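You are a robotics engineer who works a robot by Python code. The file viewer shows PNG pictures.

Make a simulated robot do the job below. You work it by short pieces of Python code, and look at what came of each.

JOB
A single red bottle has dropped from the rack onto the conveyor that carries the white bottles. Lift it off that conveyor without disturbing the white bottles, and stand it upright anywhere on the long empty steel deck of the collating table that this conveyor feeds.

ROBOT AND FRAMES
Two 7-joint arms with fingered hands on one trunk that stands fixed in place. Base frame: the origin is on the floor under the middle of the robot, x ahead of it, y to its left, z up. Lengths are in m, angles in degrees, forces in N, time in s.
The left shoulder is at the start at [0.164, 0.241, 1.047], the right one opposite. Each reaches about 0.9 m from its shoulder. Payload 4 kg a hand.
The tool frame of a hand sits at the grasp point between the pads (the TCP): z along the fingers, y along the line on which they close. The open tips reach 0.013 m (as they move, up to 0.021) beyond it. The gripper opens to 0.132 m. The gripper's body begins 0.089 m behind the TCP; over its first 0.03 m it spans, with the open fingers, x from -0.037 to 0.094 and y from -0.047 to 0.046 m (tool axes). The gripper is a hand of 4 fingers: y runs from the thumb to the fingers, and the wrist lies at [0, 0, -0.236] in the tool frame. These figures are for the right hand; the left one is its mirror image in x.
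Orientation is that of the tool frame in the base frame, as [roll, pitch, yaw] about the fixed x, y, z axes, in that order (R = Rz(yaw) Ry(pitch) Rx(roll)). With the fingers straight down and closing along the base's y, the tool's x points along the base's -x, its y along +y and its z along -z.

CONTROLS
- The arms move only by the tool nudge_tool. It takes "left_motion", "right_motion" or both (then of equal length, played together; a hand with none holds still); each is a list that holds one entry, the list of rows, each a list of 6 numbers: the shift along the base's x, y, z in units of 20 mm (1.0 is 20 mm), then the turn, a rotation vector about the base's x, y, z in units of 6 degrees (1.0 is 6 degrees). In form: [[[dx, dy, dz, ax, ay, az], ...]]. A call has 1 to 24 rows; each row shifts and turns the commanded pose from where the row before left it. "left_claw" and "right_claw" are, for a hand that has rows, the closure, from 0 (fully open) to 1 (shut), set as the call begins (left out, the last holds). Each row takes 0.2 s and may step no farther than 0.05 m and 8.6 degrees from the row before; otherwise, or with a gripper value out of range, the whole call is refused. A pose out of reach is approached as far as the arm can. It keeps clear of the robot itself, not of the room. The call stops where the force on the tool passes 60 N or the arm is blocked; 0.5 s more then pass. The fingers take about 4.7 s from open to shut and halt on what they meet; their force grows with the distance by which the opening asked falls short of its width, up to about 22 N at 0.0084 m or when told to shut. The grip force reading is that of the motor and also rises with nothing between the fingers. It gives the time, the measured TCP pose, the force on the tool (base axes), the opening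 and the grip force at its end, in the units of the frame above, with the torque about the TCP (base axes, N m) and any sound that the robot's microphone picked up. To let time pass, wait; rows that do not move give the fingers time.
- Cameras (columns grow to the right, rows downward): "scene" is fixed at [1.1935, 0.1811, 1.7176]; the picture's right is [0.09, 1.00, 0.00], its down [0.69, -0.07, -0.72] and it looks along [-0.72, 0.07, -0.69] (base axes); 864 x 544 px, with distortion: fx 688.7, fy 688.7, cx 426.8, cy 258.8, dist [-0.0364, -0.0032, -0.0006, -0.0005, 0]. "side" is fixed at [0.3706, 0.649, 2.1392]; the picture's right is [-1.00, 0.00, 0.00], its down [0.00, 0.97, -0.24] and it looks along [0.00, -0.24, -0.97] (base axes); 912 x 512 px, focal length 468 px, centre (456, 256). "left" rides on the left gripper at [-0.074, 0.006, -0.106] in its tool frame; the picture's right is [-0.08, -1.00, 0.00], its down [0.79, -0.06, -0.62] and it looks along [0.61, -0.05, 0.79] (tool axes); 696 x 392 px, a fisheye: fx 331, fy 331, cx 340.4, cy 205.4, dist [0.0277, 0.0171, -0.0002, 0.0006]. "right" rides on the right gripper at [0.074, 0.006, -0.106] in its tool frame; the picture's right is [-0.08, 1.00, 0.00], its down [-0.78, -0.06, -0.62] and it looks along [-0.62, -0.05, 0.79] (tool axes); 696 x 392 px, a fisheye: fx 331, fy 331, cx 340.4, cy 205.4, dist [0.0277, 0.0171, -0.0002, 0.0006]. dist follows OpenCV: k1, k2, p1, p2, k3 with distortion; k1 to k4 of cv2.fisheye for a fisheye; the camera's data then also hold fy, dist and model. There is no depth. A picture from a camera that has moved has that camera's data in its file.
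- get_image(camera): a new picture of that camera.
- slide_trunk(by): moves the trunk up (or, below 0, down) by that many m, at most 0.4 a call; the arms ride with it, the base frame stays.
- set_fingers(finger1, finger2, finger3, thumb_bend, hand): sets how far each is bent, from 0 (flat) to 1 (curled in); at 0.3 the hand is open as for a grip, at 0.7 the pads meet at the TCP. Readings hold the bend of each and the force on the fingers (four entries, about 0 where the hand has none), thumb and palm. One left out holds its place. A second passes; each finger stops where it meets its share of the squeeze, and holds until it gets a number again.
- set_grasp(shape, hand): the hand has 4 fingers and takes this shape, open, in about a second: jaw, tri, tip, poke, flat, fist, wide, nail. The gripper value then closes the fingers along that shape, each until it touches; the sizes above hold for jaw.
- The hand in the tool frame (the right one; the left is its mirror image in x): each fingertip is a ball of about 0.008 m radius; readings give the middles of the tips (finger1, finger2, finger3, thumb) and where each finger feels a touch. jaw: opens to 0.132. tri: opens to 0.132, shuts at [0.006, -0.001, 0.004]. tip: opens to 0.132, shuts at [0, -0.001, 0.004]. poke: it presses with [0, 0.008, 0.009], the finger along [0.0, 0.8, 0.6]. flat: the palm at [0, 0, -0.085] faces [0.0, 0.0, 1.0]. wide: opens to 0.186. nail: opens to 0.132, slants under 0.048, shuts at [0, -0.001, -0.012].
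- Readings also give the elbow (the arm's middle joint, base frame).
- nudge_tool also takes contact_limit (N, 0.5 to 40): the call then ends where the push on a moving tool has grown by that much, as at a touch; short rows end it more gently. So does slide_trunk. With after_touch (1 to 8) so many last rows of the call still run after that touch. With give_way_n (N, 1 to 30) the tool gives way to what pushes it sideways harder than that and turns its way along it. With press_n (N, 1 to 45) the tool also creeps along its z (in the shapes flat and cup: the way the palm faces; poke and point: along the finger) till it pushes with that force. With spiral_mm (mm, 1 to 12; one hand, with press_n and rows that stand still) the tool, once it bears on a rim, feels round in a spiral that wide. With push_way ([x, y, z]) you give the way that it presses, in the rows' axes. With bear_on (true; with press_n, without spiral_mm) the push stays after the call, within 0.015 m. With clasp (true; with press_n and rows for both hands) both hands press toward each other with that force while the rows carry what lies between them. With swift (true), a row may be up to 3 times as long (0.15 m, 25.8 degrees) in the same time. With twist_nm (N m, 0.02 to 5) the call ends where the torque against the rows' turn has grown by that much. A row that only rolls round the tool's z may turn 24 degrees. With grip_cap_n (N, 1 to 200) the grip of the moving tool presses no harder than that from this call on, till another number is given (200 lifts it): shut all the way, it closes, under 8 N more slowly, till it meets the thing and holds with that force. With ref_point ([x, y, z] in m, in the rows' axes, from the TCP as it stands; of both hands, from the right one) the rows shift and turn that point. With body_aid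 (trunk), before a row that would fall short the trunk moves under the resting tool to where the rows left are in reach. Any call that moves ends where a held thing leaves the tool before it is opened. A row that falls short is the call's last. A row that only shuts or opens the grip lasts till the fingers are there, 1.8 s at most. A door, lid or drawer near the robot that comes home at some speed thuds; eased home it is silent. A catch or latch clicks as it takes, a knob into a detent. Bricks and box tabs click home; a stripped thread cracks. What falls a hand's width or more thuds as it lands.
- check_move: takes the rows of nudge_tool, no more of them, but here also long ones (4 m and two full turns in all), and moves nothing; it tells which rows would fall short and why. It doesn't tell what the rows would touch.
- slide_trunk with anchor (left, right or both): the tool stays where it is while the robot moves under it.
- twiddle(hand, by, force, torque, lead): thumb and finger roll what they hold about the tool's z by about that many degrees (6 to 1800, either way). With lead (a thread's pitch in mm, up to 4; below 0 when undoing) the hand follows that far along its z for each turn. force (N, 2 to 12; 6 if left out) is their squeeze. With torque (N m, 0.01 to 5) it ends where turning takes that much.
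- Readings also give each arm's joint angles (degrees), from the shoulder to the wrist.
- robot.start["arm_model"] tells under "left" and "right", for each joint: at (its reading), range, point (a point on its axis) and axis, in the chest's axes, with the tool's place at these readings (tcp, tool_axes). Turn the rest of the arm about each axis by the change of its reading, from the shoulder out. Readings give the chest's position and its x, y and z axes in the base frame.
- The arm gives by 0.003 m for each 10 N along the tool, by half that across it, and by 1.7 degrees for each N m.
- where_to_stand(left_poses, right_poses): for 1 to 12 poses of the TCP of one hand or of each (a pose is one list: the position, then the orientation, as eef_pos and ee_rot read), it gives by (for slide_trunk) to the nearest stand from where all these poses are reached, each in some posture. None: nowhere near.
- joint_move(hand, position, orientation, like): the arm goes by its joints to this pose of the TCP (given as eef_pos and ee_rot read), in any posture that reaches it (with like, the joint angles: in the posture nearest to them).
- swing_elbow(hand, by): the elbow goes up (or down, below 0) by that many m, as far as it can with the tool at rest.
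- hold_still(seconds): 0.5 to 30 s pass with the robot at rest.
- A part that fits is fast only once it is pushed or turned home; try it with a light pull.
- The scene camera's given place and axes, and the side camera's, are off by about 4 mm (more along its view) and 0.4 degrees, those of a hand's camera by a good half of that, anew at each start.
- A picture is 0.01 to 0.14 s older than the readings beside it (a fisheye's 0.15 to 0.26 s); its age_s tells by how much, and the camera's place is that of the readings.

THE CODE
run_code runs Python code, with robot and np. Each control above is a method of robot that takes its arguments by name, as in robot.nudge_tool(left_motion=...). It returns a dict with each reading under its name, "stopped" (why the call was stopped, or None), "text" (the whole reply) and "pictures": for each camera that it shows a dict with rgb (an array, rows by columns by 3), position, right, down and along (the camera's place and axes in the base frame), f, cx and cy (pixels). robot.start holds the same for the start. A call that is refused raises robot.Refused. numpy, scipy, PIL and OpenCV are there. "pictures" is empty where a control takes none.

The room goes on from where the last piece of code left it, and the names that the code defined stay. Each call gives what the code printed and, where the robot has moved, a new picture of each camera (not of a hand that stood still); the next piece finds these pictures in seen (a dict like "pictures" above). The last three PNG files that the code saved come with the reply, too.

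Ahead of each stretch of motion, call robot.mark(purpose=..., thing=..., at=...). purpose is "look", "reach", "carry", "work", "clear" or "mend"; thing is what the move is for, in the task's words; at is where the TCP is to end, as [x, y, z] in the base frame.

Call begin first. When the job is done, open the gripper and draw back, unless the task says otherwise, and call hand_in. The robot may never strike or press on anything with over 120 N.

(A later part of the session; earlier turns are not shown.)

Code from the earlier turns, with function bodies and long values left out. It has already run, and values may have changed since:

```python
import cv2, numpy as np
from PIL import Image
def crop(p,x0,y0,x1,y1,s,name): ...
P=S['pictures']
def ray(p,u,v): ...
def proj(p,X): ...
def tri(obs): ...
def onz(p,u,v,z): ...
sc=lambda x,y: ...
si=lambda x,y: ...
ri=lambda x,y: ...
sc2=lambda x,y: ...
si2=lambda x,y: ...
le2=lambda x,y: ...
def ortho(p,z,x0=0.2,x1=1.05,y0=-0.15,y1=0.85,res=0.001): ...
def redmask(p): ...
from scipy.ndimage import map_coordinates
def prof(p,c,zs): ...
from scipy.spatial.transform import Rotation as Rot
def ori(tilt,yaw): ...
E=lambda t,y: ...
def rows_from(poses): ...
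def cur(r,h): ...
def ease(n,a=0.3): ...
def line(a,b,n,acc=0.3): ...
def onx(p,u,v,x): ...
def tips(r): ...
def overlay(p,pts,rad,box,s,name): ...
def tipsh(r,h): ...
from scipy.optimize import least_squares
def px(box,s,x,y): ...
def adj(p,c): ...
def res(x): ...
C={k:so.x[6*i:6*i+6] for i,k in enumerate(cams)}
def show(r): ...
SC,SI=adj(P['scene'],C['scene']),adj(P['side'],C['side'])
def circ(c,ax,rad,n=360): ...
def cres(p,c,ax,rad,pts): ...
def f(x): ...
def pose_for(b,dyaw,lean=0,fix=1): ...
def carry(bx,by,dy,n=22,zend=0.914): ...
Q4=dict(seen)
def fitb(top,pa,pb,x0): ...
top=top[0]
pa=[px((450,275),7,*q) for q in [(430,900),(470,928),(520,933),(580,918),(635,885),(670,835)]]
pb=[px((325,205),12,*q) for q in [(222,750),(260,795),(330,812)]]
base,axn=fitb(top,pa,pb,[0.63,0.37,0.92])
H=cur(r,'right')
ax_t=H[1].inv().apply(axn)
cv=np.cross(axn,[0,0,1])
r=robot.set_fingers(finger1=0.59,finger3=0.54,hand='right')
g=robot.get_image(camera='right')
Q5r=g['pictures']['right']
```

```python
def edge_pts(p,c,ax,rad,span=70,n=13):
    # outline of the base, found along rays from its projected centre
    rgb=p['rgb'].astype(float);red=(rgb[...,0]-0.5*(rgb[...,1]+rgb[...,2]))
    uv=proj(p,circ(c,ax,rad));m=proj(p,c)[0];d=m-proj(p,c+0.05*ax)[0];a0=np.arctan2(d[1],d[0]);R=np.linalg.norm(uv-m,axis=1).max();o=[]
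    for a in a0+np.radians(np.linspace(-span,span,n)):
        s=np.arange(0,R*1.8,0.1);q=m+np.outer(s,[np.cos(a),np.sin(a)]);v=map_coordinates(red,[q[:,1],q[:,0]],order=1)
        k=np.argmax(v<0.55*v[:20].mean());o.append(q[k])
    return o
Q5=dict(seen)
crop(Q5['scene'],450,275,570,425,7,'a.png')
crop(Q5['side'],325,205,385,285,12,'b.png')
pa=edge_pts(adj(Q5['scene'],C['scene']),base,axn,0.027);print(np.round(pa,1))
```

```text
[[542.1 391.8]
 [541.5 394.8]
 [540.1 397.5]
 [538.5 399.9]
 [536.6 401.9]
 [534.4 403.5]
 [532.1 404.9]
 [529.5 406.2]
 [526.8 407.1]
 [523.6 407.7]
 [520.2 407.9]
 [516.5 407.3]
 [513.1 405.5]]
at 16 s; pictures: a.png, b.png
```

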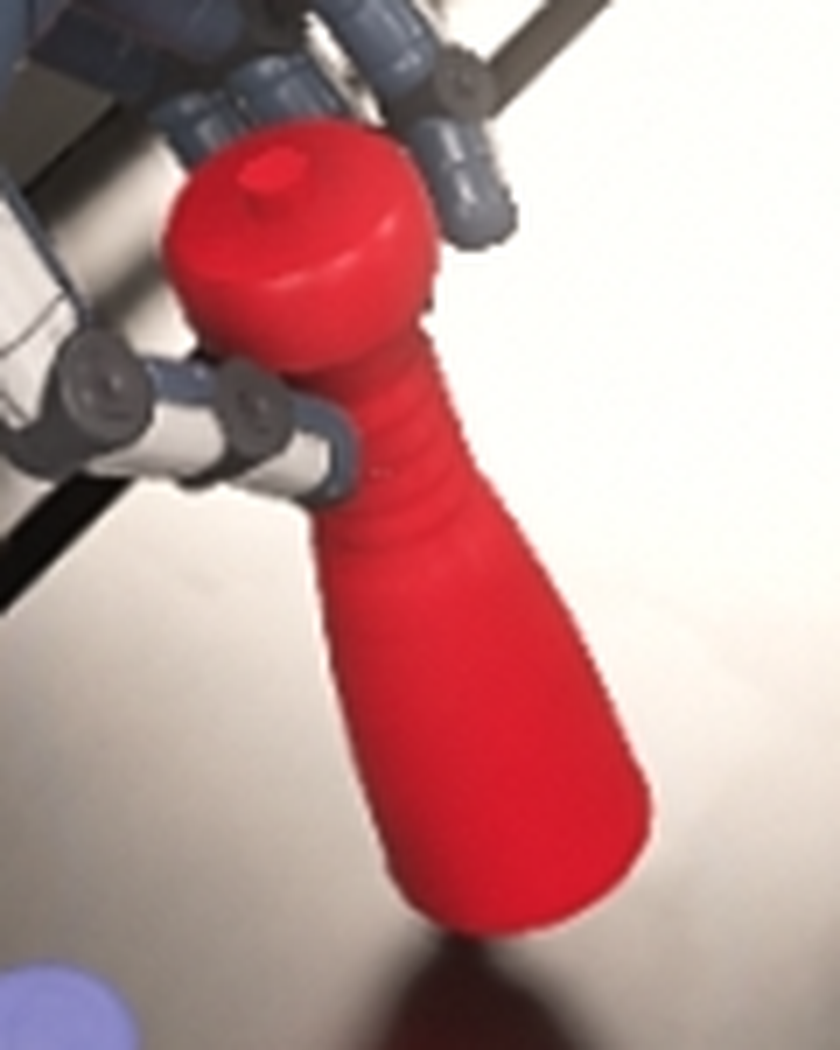

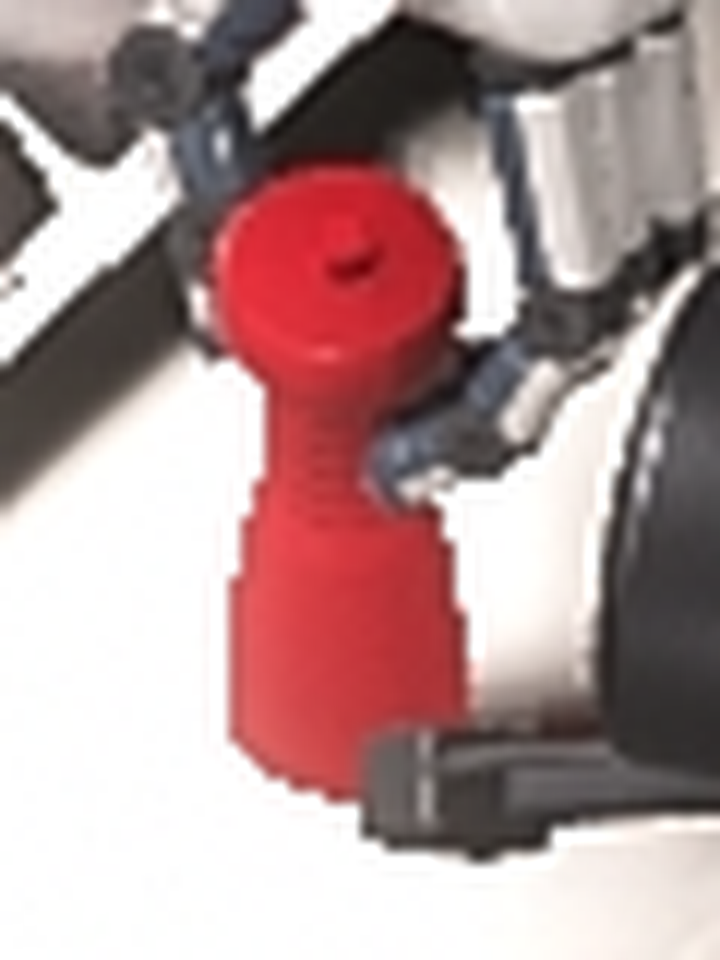

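```python
top=tri([(SC,*px((450,275),7,272,171)),(SI,*px((325,205),12,349,236)),(adj(Q5r,C['right']),*px((220,0),3,393,902))]);print(top);top=top[0]
pb=[px((325,205),12,*q) for q in [(232,735),(270,780),(335,800)]]
base,axn=fitb(top,pa,pb,base)
H=cur(r,'right')
pinch=H[0]+H[1].apply([0,0,0.0048]);Lb=(pinch-base)@axn;print('Lb',Lb,'off axis',pinch-base-Lb*axn)
u=-axn[:2]/np.linalg.norm(axn[:2]);thb=np.arccos(axn[2])
rim=base+0.027*np.r_[-u*np.cos(thb),-np.sin(thb)];print('rim',rim,'dir',np.degrees(np.arctan2(u[1],u[0])))
travel=Lb*np.sin(thb)+0.027*(1-np.cos(thb));print('travel',travel)
for back in [0.02,0.03,0.035,0.04]:
    a=(H[0]+np.r_[-u*back,0.899-rim[2]],H[1]);b=(a[0]+np.r_[u*travel,-0.001],H[1])
    print(back,b[0].round(3),robot.check_move(right_motion=[rows_from([H,a,b])])['text'].split('\n')[0][:150])
```

```text
(array([0.6058, 0.3197, 1.0932]), [0.001, 0.0012, 0.0009])
base [0.6365 0.3751 0.9297] res [-0.4 -0.2 -0.1  0.1  0.3  0.2  0.3  0.3  0.3  0.3  0.1 -0.2 -1.1 -0.2
 -0.3 -0.5  0.1] axis [-0.175 -0.316  0.932] tilt 21.2
Lb 0.12819351889611286 off axis [0.00120713 0.00087188 0.000522  ]
rim [0.62429001 0.35307547 0.91994314] dir 61.01354929783505
travel 0.04812535511114745
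0.02 [0.627 0.357 1.031] right hand would fall short: row 2 (row 2: the arm would meet the robot's body; short by 0.01 m and 0.0 degrees; no clear posture reaches the last pos
0.03 [0.622 0.348 1.031] every row is in reach
0.035 [0.62  0.344 1.031] every row is in reach
0.04 [0.618 0.339 1.031] every row is in reach
at 16 s; pictures: scene, side
```

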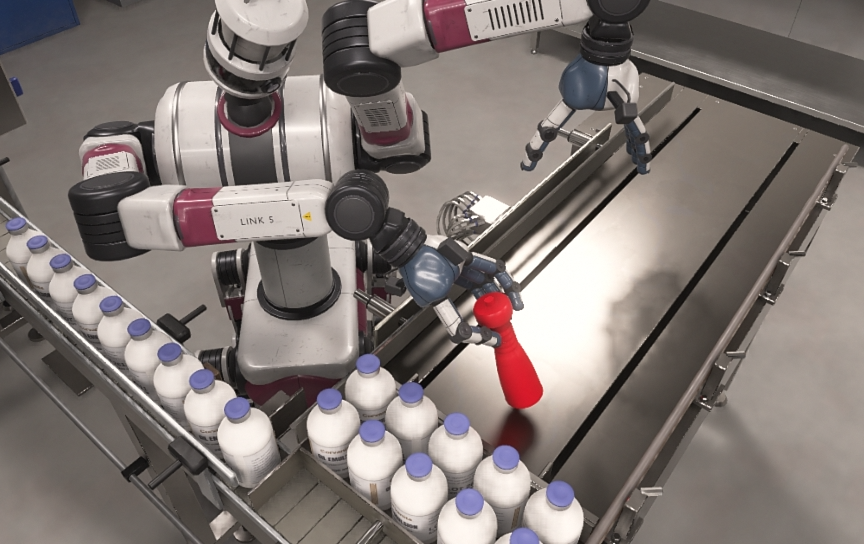

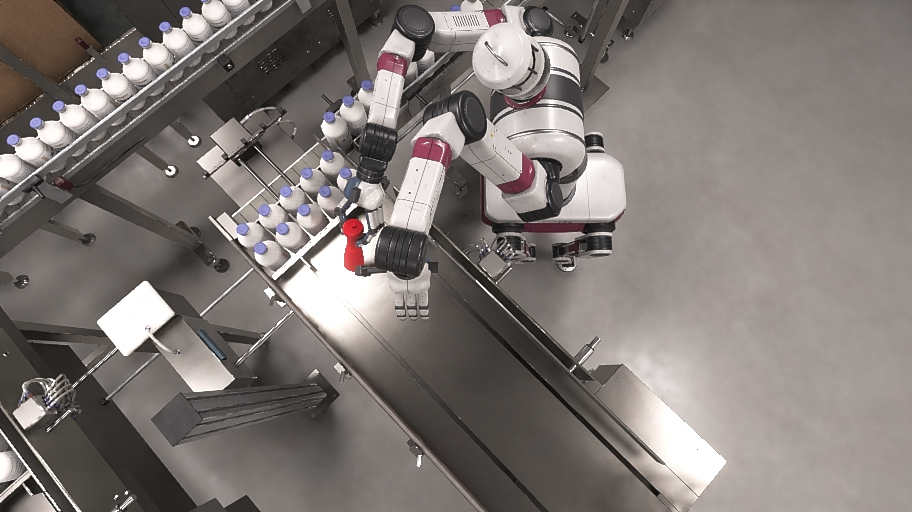

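```python
a=(H[0]+np.r_[-u*0.040,-0.017],H[1])
rows=rows_from(line(H,a,5))
robot.mark(purpose='mend',thing='red bottle',at=[float(a[0][0]),float(a[0][1]),1.031])
r=robot.nudge_tool(right_motion=[rows+[[0,0,-0.05,0,0,0]]*10],contact_limit=2.0);show(r)
```

```text
stopped stopped in row 11 (right hand): the force on the tool changed by as much as was asked; the commanded pose now lies on the row's line, as far along as the tool got
time: 19.8
right_eef_pos: [0.5915, 0.2958, 1.0319]
right_ee_rot: [175.7, 50.0, -120.6]
right_force: [-0.4, -0.1, 0.5]
right_ft_torque: [-0.03, -0.03, 0.0]
right_grip_width: 0.0334
right_grasp_force: 7.6
right_shape: fingers
right_bend: [0.63, 0.62, 0.57, 0.62]
right_finger forces: [0.2, 7.9, 0.0, 0.0, 7.8, 0.1]
right_fingertips: [[0.0232, 0.0208, 0.0031], [0.0003, 0.0217, 0.0057], [-0.0231, 0.0293, 0.004], [0.0004, -0.0221, 0.003]]
right_touch: [-, [0.0002, 0.0149, 0.0054], -, [0.0002, -0.0149, 0.0047]]
right_joint angles: [136.5, -4.5, 91.4, 84.2, -95.6, -47.1, -52.4]
right_elbow: [0.4837, -0.1862, 1.1628]
right joints allow a turn about the tool's z of: [230.0, -120.0]
trunk travel left (down, up): [-0.067, 0.284]
chest position: [0.146, -0.0008, 1.0562]
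stopped in row 11 (right hand): the force on the tool changed by as much as was asked; the commanded pose now lies on the row's line, as far along as the tool got
at 20 s; pictures: scene, right, side
```

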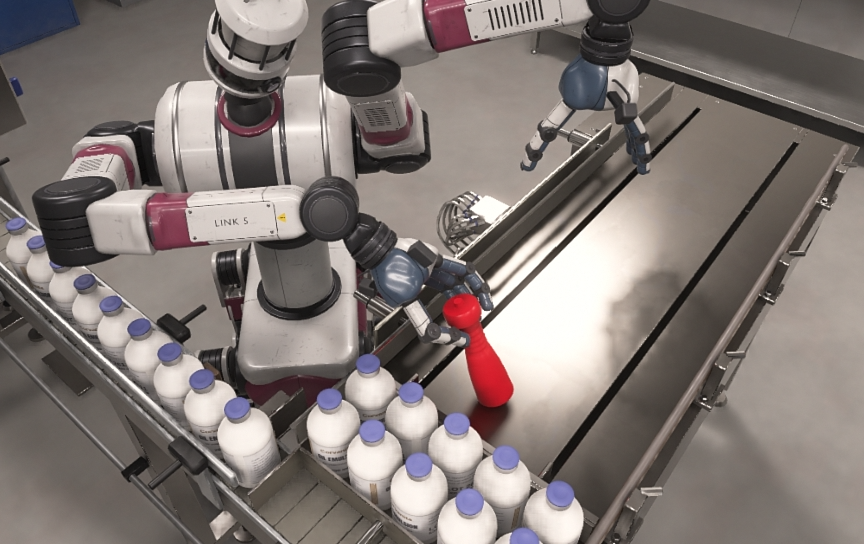

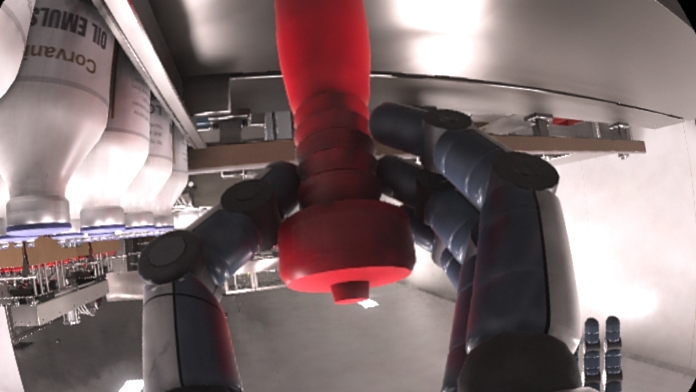

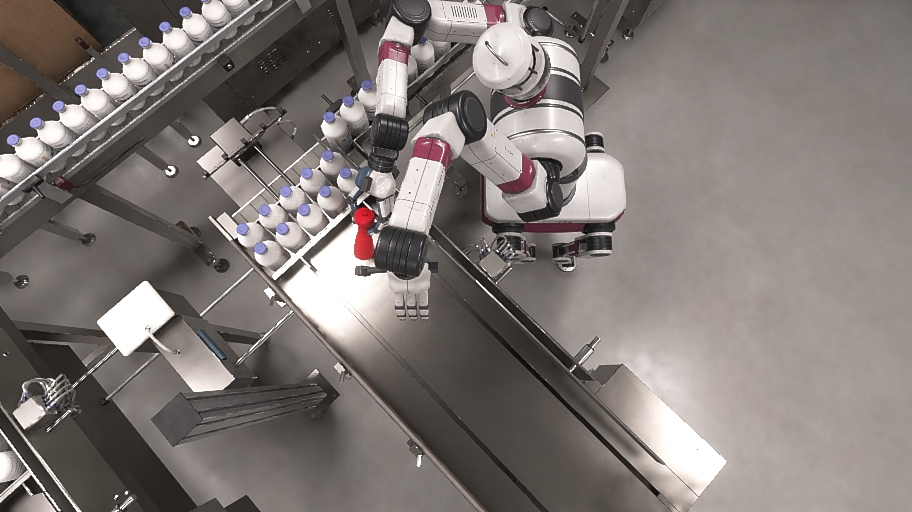

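```python
H=cur(r,'right')
ths=thb*(1-ease(14))
pos=lambda t:np.r_[u*(-Lb*np.sin(t)+0.026*np.cos(t)),Lb*np.cos(t)+0.026*np.sin(t)]
W=[(H[0]+pos(t)-pos(thb)+[0,0,-0.0008*min(1,i/2)],H[1]) for i,t in enumerate(ths)]
robot.mark(purpose='mend',thing='red bottle',at=[float(x) for x in W[-1][0]])
r=robot.nudge_tool(right_motion=[rows_from(W)],press_n=2.0,push_way=[0,0,-1]);show(r);print(W[-1][0])
```

```text
stopped None
time: 22.8
right_eef_pos: [0.6158, 0.3394, 1.0304]
right_ee_rot: [175.6, 49.9, -120.6]
right_force: [-0.3, 0.3, 1.8]
right_ft_torque: [-0.04, 0.01, -0.01]
right_grip_width: 0.0334
right_grasp_force: 7.7
right_shape: fingers
right_bend: [0.63, 0.62, 0.57, 0.62]
right_finger forces: [0.0, 7.6, 0.1, 0.0, 7.7, 0.0]
right_fingertips: [[0.0232, 0.0208, 0.0031], [0.0003, 0.0217, 0.0057], [-0.0231, 0.0293, 0.004], [0.0004, -0.0221, 0.003]]
right_touch: [-, [-0.0004, 0.0153, 0.0045], -, [0.0002, -0.014, 0.0045]]
right_joint angles: [135.3, -12.9, 91.4, 69.7, -91.2, -46.5, -60.9]
right_elbow: [0.4724, -0.134, 1.1525]
right joints allow a turn about the tool's z of: [230.0, -110.0]
trunk travel left (down, up): [-0.067, 0.284]
chest position: [0.146, -0.0007, 1.0563]
[0.61478897 0.33783785 1.03036319]
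at 23 s; pictures: scene, right, side
```

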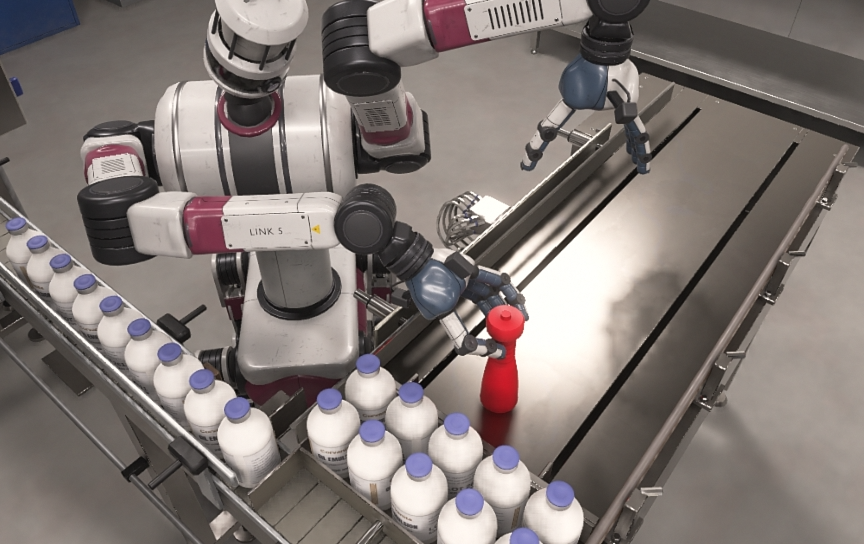

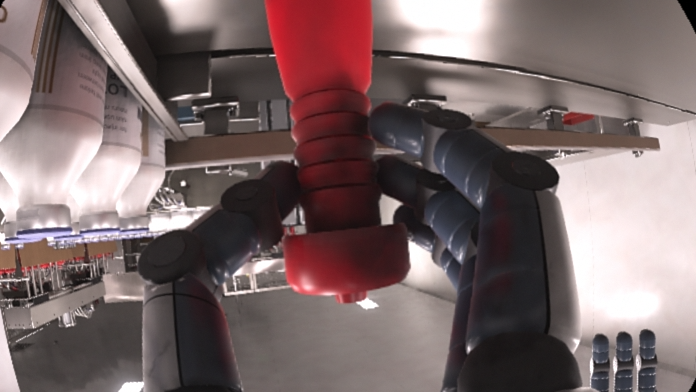

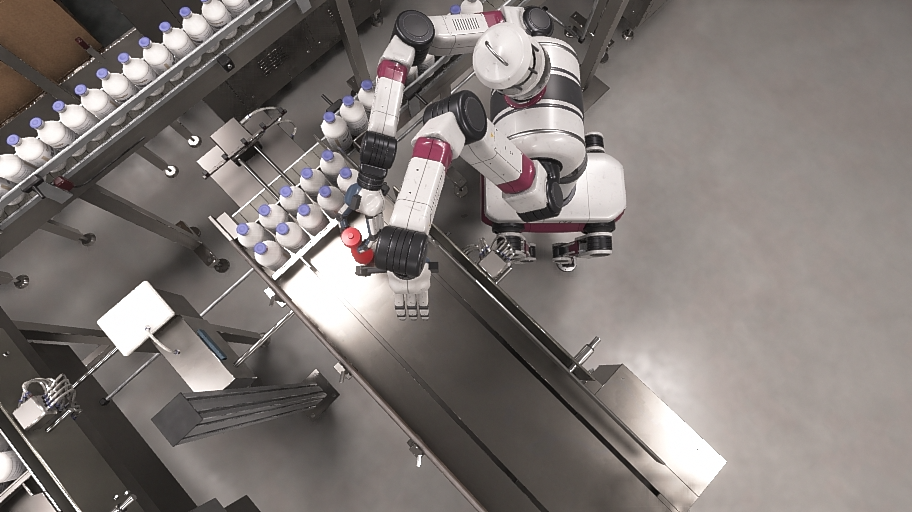

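```python
Q6=dict(seen);up=np.array([0,0,1.])
def stand(Qx,c0):
    p=adj(Qx['scene'],C['scene']);pa=edge_pts(p,np.array(c0),up,0.027,60)
    s=least_squares(lambda x:cres(p,np.r_[x,0.899],up,0.0271,pa),c0[:2],x_scale=.01);c=np.r_[s.x,0.899];print('base',c.round(4),s.fun.round(1))
    overlay(p,[c+[0,0,0.1753]],0.006,(465,295,545,425),7,'a.png')
    overlay(adj(Qx['side'],C['side']),[c+[0,0,0.1753]],0.006,(325,205,385,285),10,'b.png');return c
c=stand(Q6,[0.618,0.342,0.899])
print(tri([(SC,506,313),(SI,350.5,236),(adj(Q6['right'],C['right']),351,301)]))
```

```text
base [0.6176 0.3463 0.899 ] [-0.5 -0.1 -0.1  0.2  0.4  0.4  0.1  0.1 -0.2 -0.2  0.  -0.1 -0.3]
(array([0.6164, 0.342 , 1.0765]), [0.0006, 0.0023, 0.0022])
at 23 s; pictures: a.png, b.png
```

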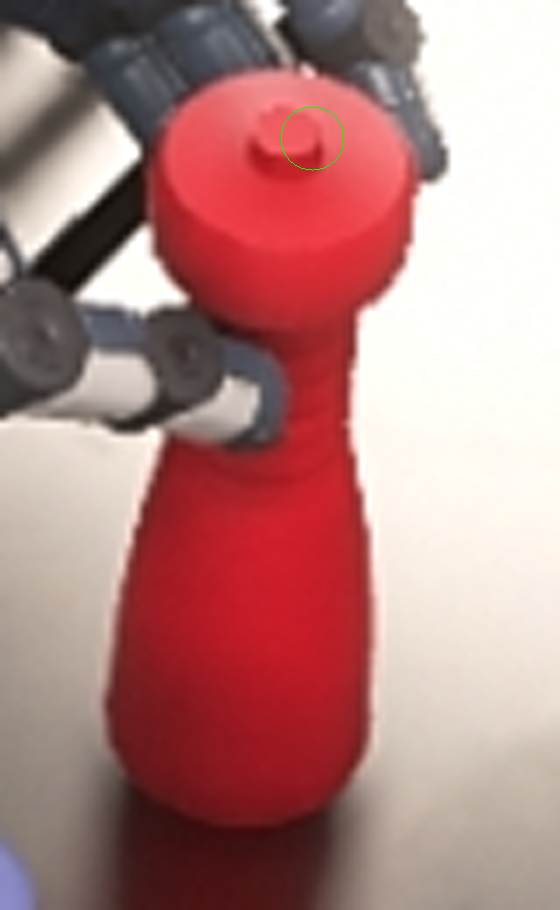

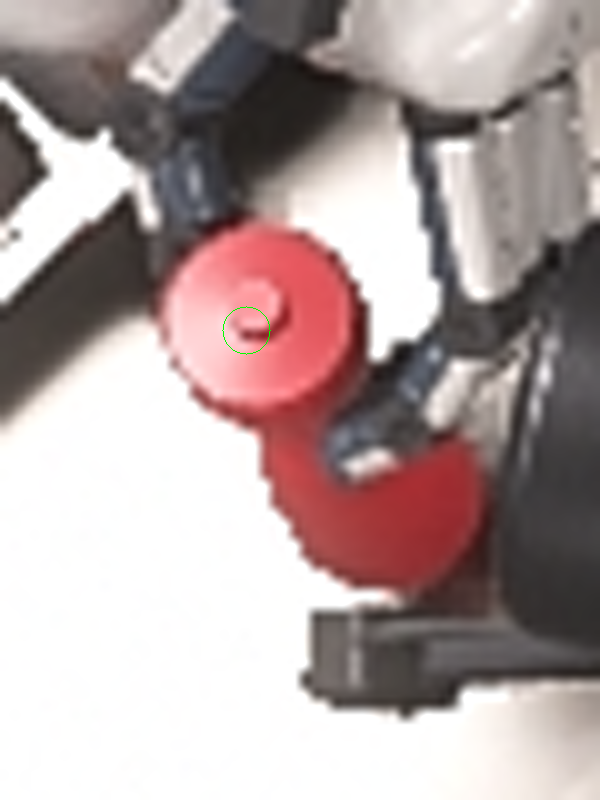

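```python
robot.mark(purpose='clear',thing='red bottle',at=[0.585,0.265,1.135])
r=robot.set_fingers(finger1=0.41,finger2=0.41,finger3=0.41,thumb_bend=0.41,hand='right');show(r)
```

```text
stopped None
time: 24.1
right_eef_pos: [0.6159, 0.34, 1.0298]
right_ee_rot: [175.7, 50.1, -120.5]
right_force: [0.0, 0.1, -0.2]
right_mean force: [-0.03, -0.03, 0.39]
right_ft_torque: [-0.01, -0.02, -0.02]
right_grip_width: 0.0942
right_grasp_force: 0.0
right_shape: fingers
right_bend: [0.45, 0.47, 0.41, 0.45]
right_finger forces: [0.0, 0.1, 0.1, 0.0, 0.1, 0.1]
right_fingertips: [[0.0232, 0.0495, 0.0072], [-0.0003, 0.0457, 0.0077], [-0.0229, 0.0554, 0.0056], [-0.0002, -0.058, 0.0047]]
right_joint angles: [135.2, -12.8, 91.3, 69.8, -91.3, -46.5, -60.8]
right_elbow: [0.4751, -0.1337, 1.153]
trunk travel left (down, up): [-0.067, 0.284]
chest position: [0.1461, -0.0007, 1.0562]
at 24 s; pictures: scene, right, side
```

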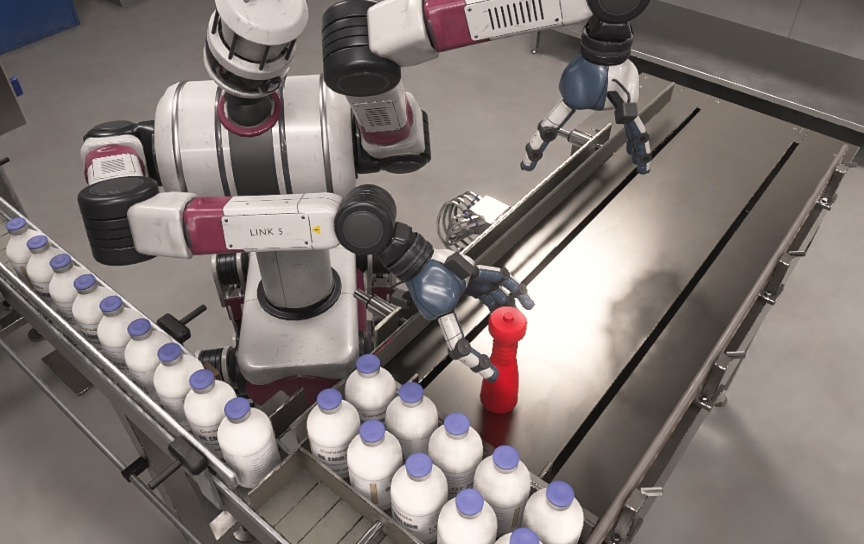

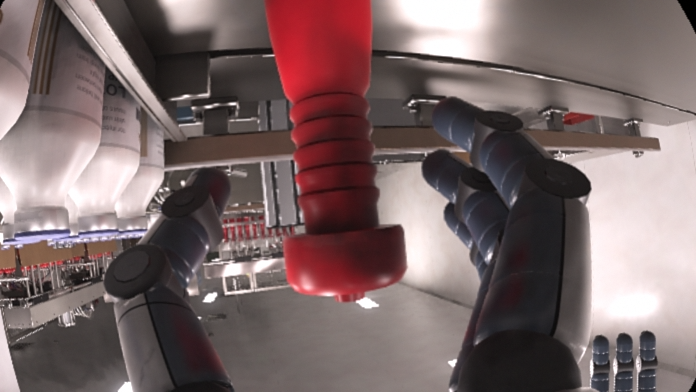

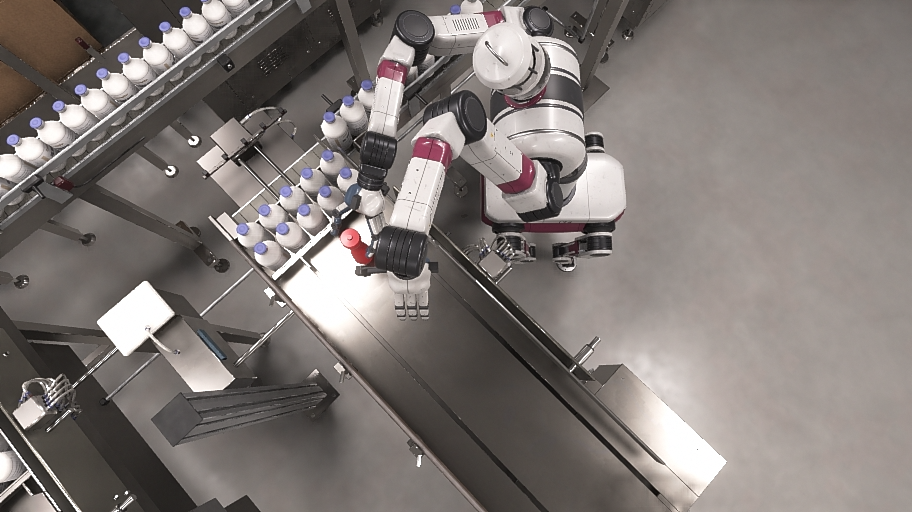

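```python
H=cur(r,'right');c1=np.array([-0.03,-0.055,0.075]);c2=np.array([-0.015,-0.11,0.14])
W=[(H[0]+2*s*(1-s)*c1+s*s*c2,H[1]) for s in ease(9)];rows=rows_from(W)
ck=robot.check_move(right_motion=[rows])['text'];print(ck)
if 'every row' in ck:
    robot.mark(purpose='clear',thing='red bottle',at=[float(x) for x in W[-1][0]])
    r=robot.nudge_tool(right_motion=[rows],right_claw=0.0);show(r)
    Q7={k:robot.get_image(camera=k)['pictures'][k] for k in ['scene','side']}
    c=stand(Q7,c)
    def caps(p):
        a=p['rgb'].astype(int);m=((a[...,2]>a[...,1]+35)&(a[...,0]>=a[...,1]-3)&(a[...,2]>a[...,0]+20)).astype(np.uint8)
        n,l,st,ce=cv2.connectedComponentsWithStats(m);return ce[1:][st[1:,4]>120]
    A,B=caps(P['scene']),caps(Q7['scene']);print(len(A),len(B),[round(float(np.linalg.norm(B-a,axis=1).min()),1) for a in A])
```

```text
every row is in reach
right fingertips at the last pose, as now bent (base frame): [[0.553, 0.244, 1.15], [0.563, 0.256, 1.167], [0.562, 0.271, 1.187], [0.654, 0.206, 1.164]]
stopped None
time: 26.3
right_eef_pos: [0.6029, 0.2289, 1.1711]
right_ee_rot: [175.5, 50.2, -120.4]
right_force: [-1.0, 0.0, 0.1]
right_ft_torque: [0.0, 0.01, 0.01]
right_grip_width: 0.132
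right_grasp_force: 0.0
right_shape: jaw
right_bend: [0.3, 0.3, 0.3, 0.28]
right_finger forces: [0.0, 0.1, 0.0, 0.1, 0.1, 0.0]
right_fingertips: [[0.0222, 0.0746, 0.0048], [0.0007, 0.074, 0.0052], [-0.0223, 0.0738, 0.0057], [0.0004, -0.0759, 0.0037]]
right_joint angles: [145.5, 3.0, 101.7, 79.2, -79.2, -59.0, -66.1]
right_elbow: [0.4656, -0.2321, 1.2172]
right joints allow a turn about the tool's z of: [250.0, -100.0]
trunk travel left (down, up): [-0.067, 0.284]
chest position: [0.1475, -0.0003, 1.0547]
base [0.6179 0.3461 0.899 ] [-0.9 -0.4 -0.1 -0.   0.5  0.6  0.6  0.3  0.3 -0.  -0.1 -0.5 -0.8]
19 16 [89.9, 61.7, 31.7, 0.1, 0.2, 0.1, 0.2, 0.1, 0.1, 0.0, 0.1, 0.1, 0.0, 0.0, 0.1, 0.0, 0.0, 0.0, 0.0]
at 26 s; pictures: scene, right, side, a.png, b.png
```

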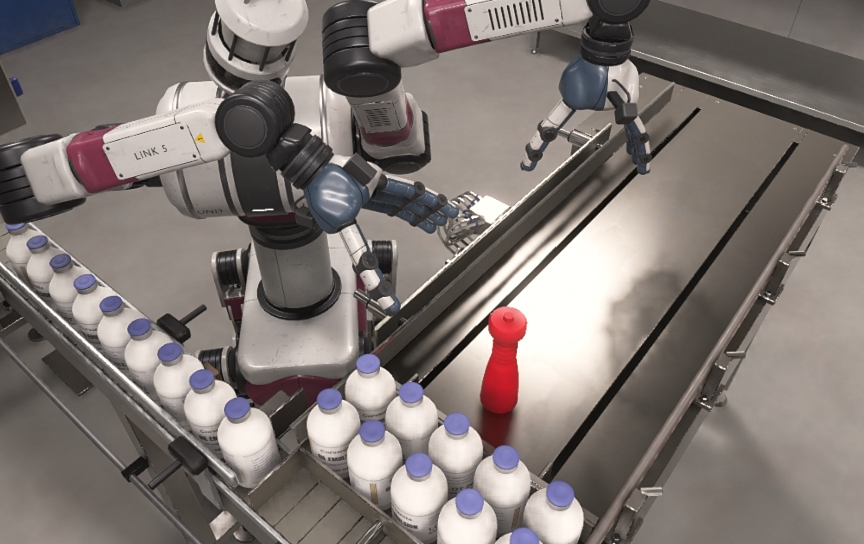

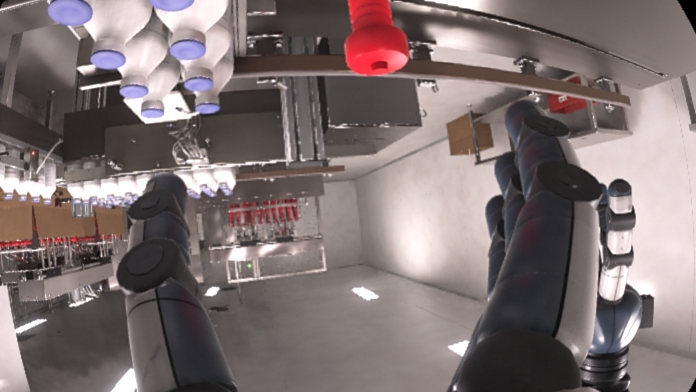

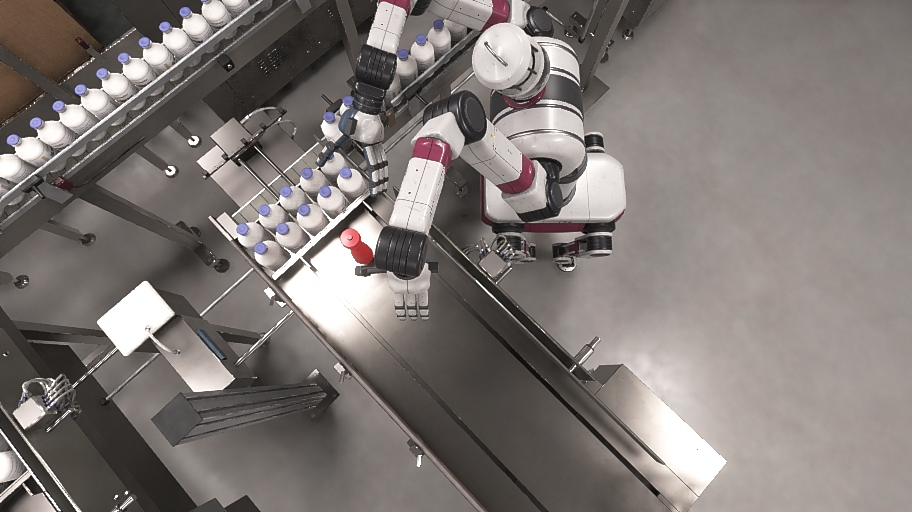

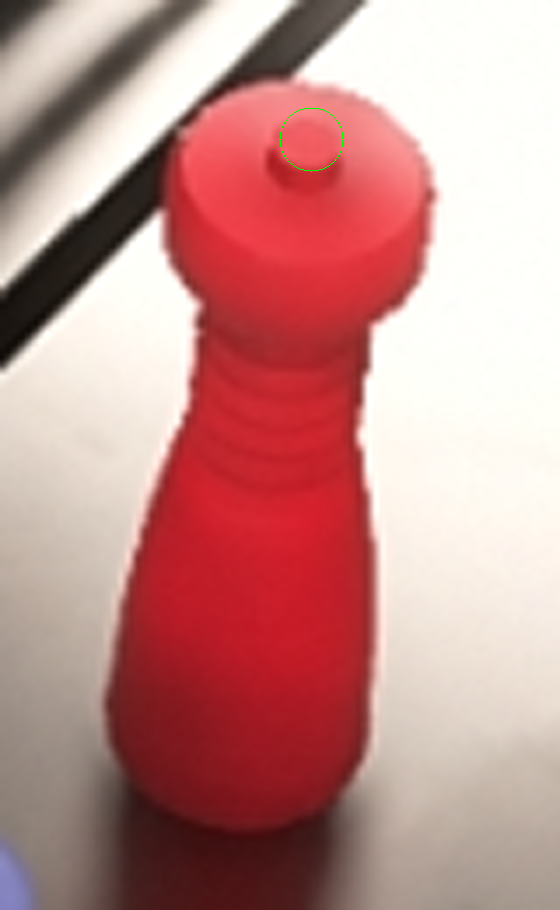

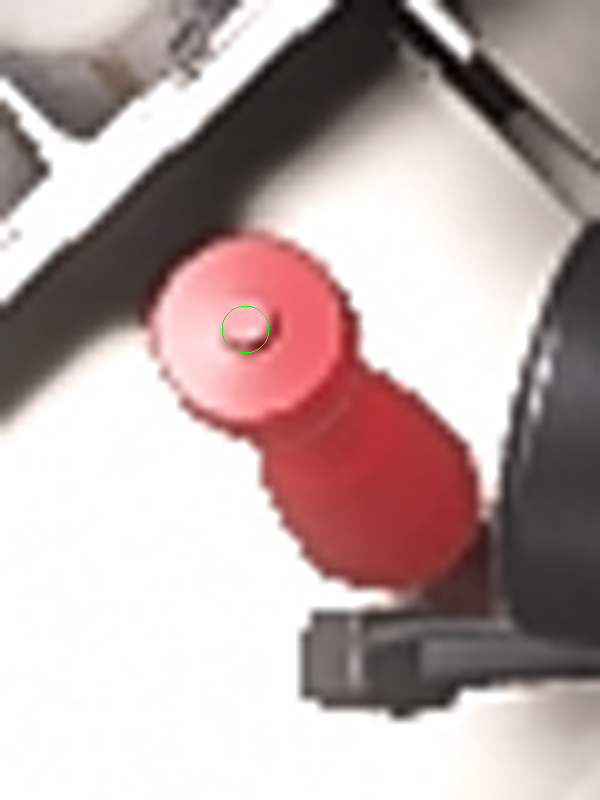

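```python
im=np.hstack([P['scene']['rgb'][200:320,0:120],Q7['scene']['rgb'][200:320,0:120]]);Image.fromarray(im).resize((1200,600),Image.LANCZOS).save('a.png')
```

```text
at 26 s; pictures: a.png
```

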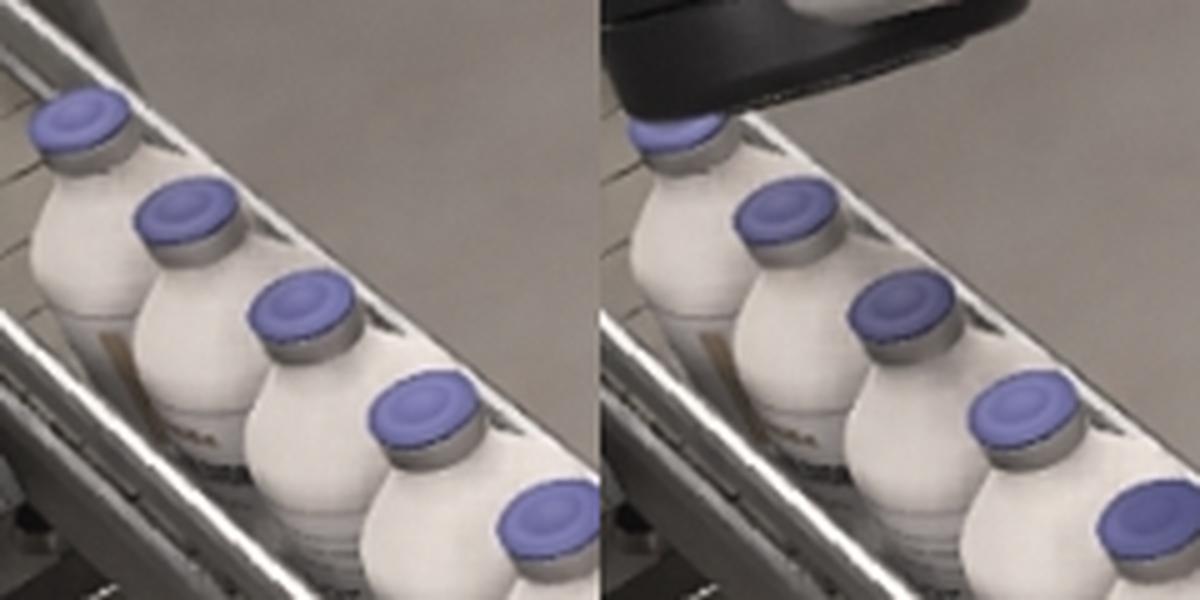

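Request:
hand_in()

```text
Handed in.
```

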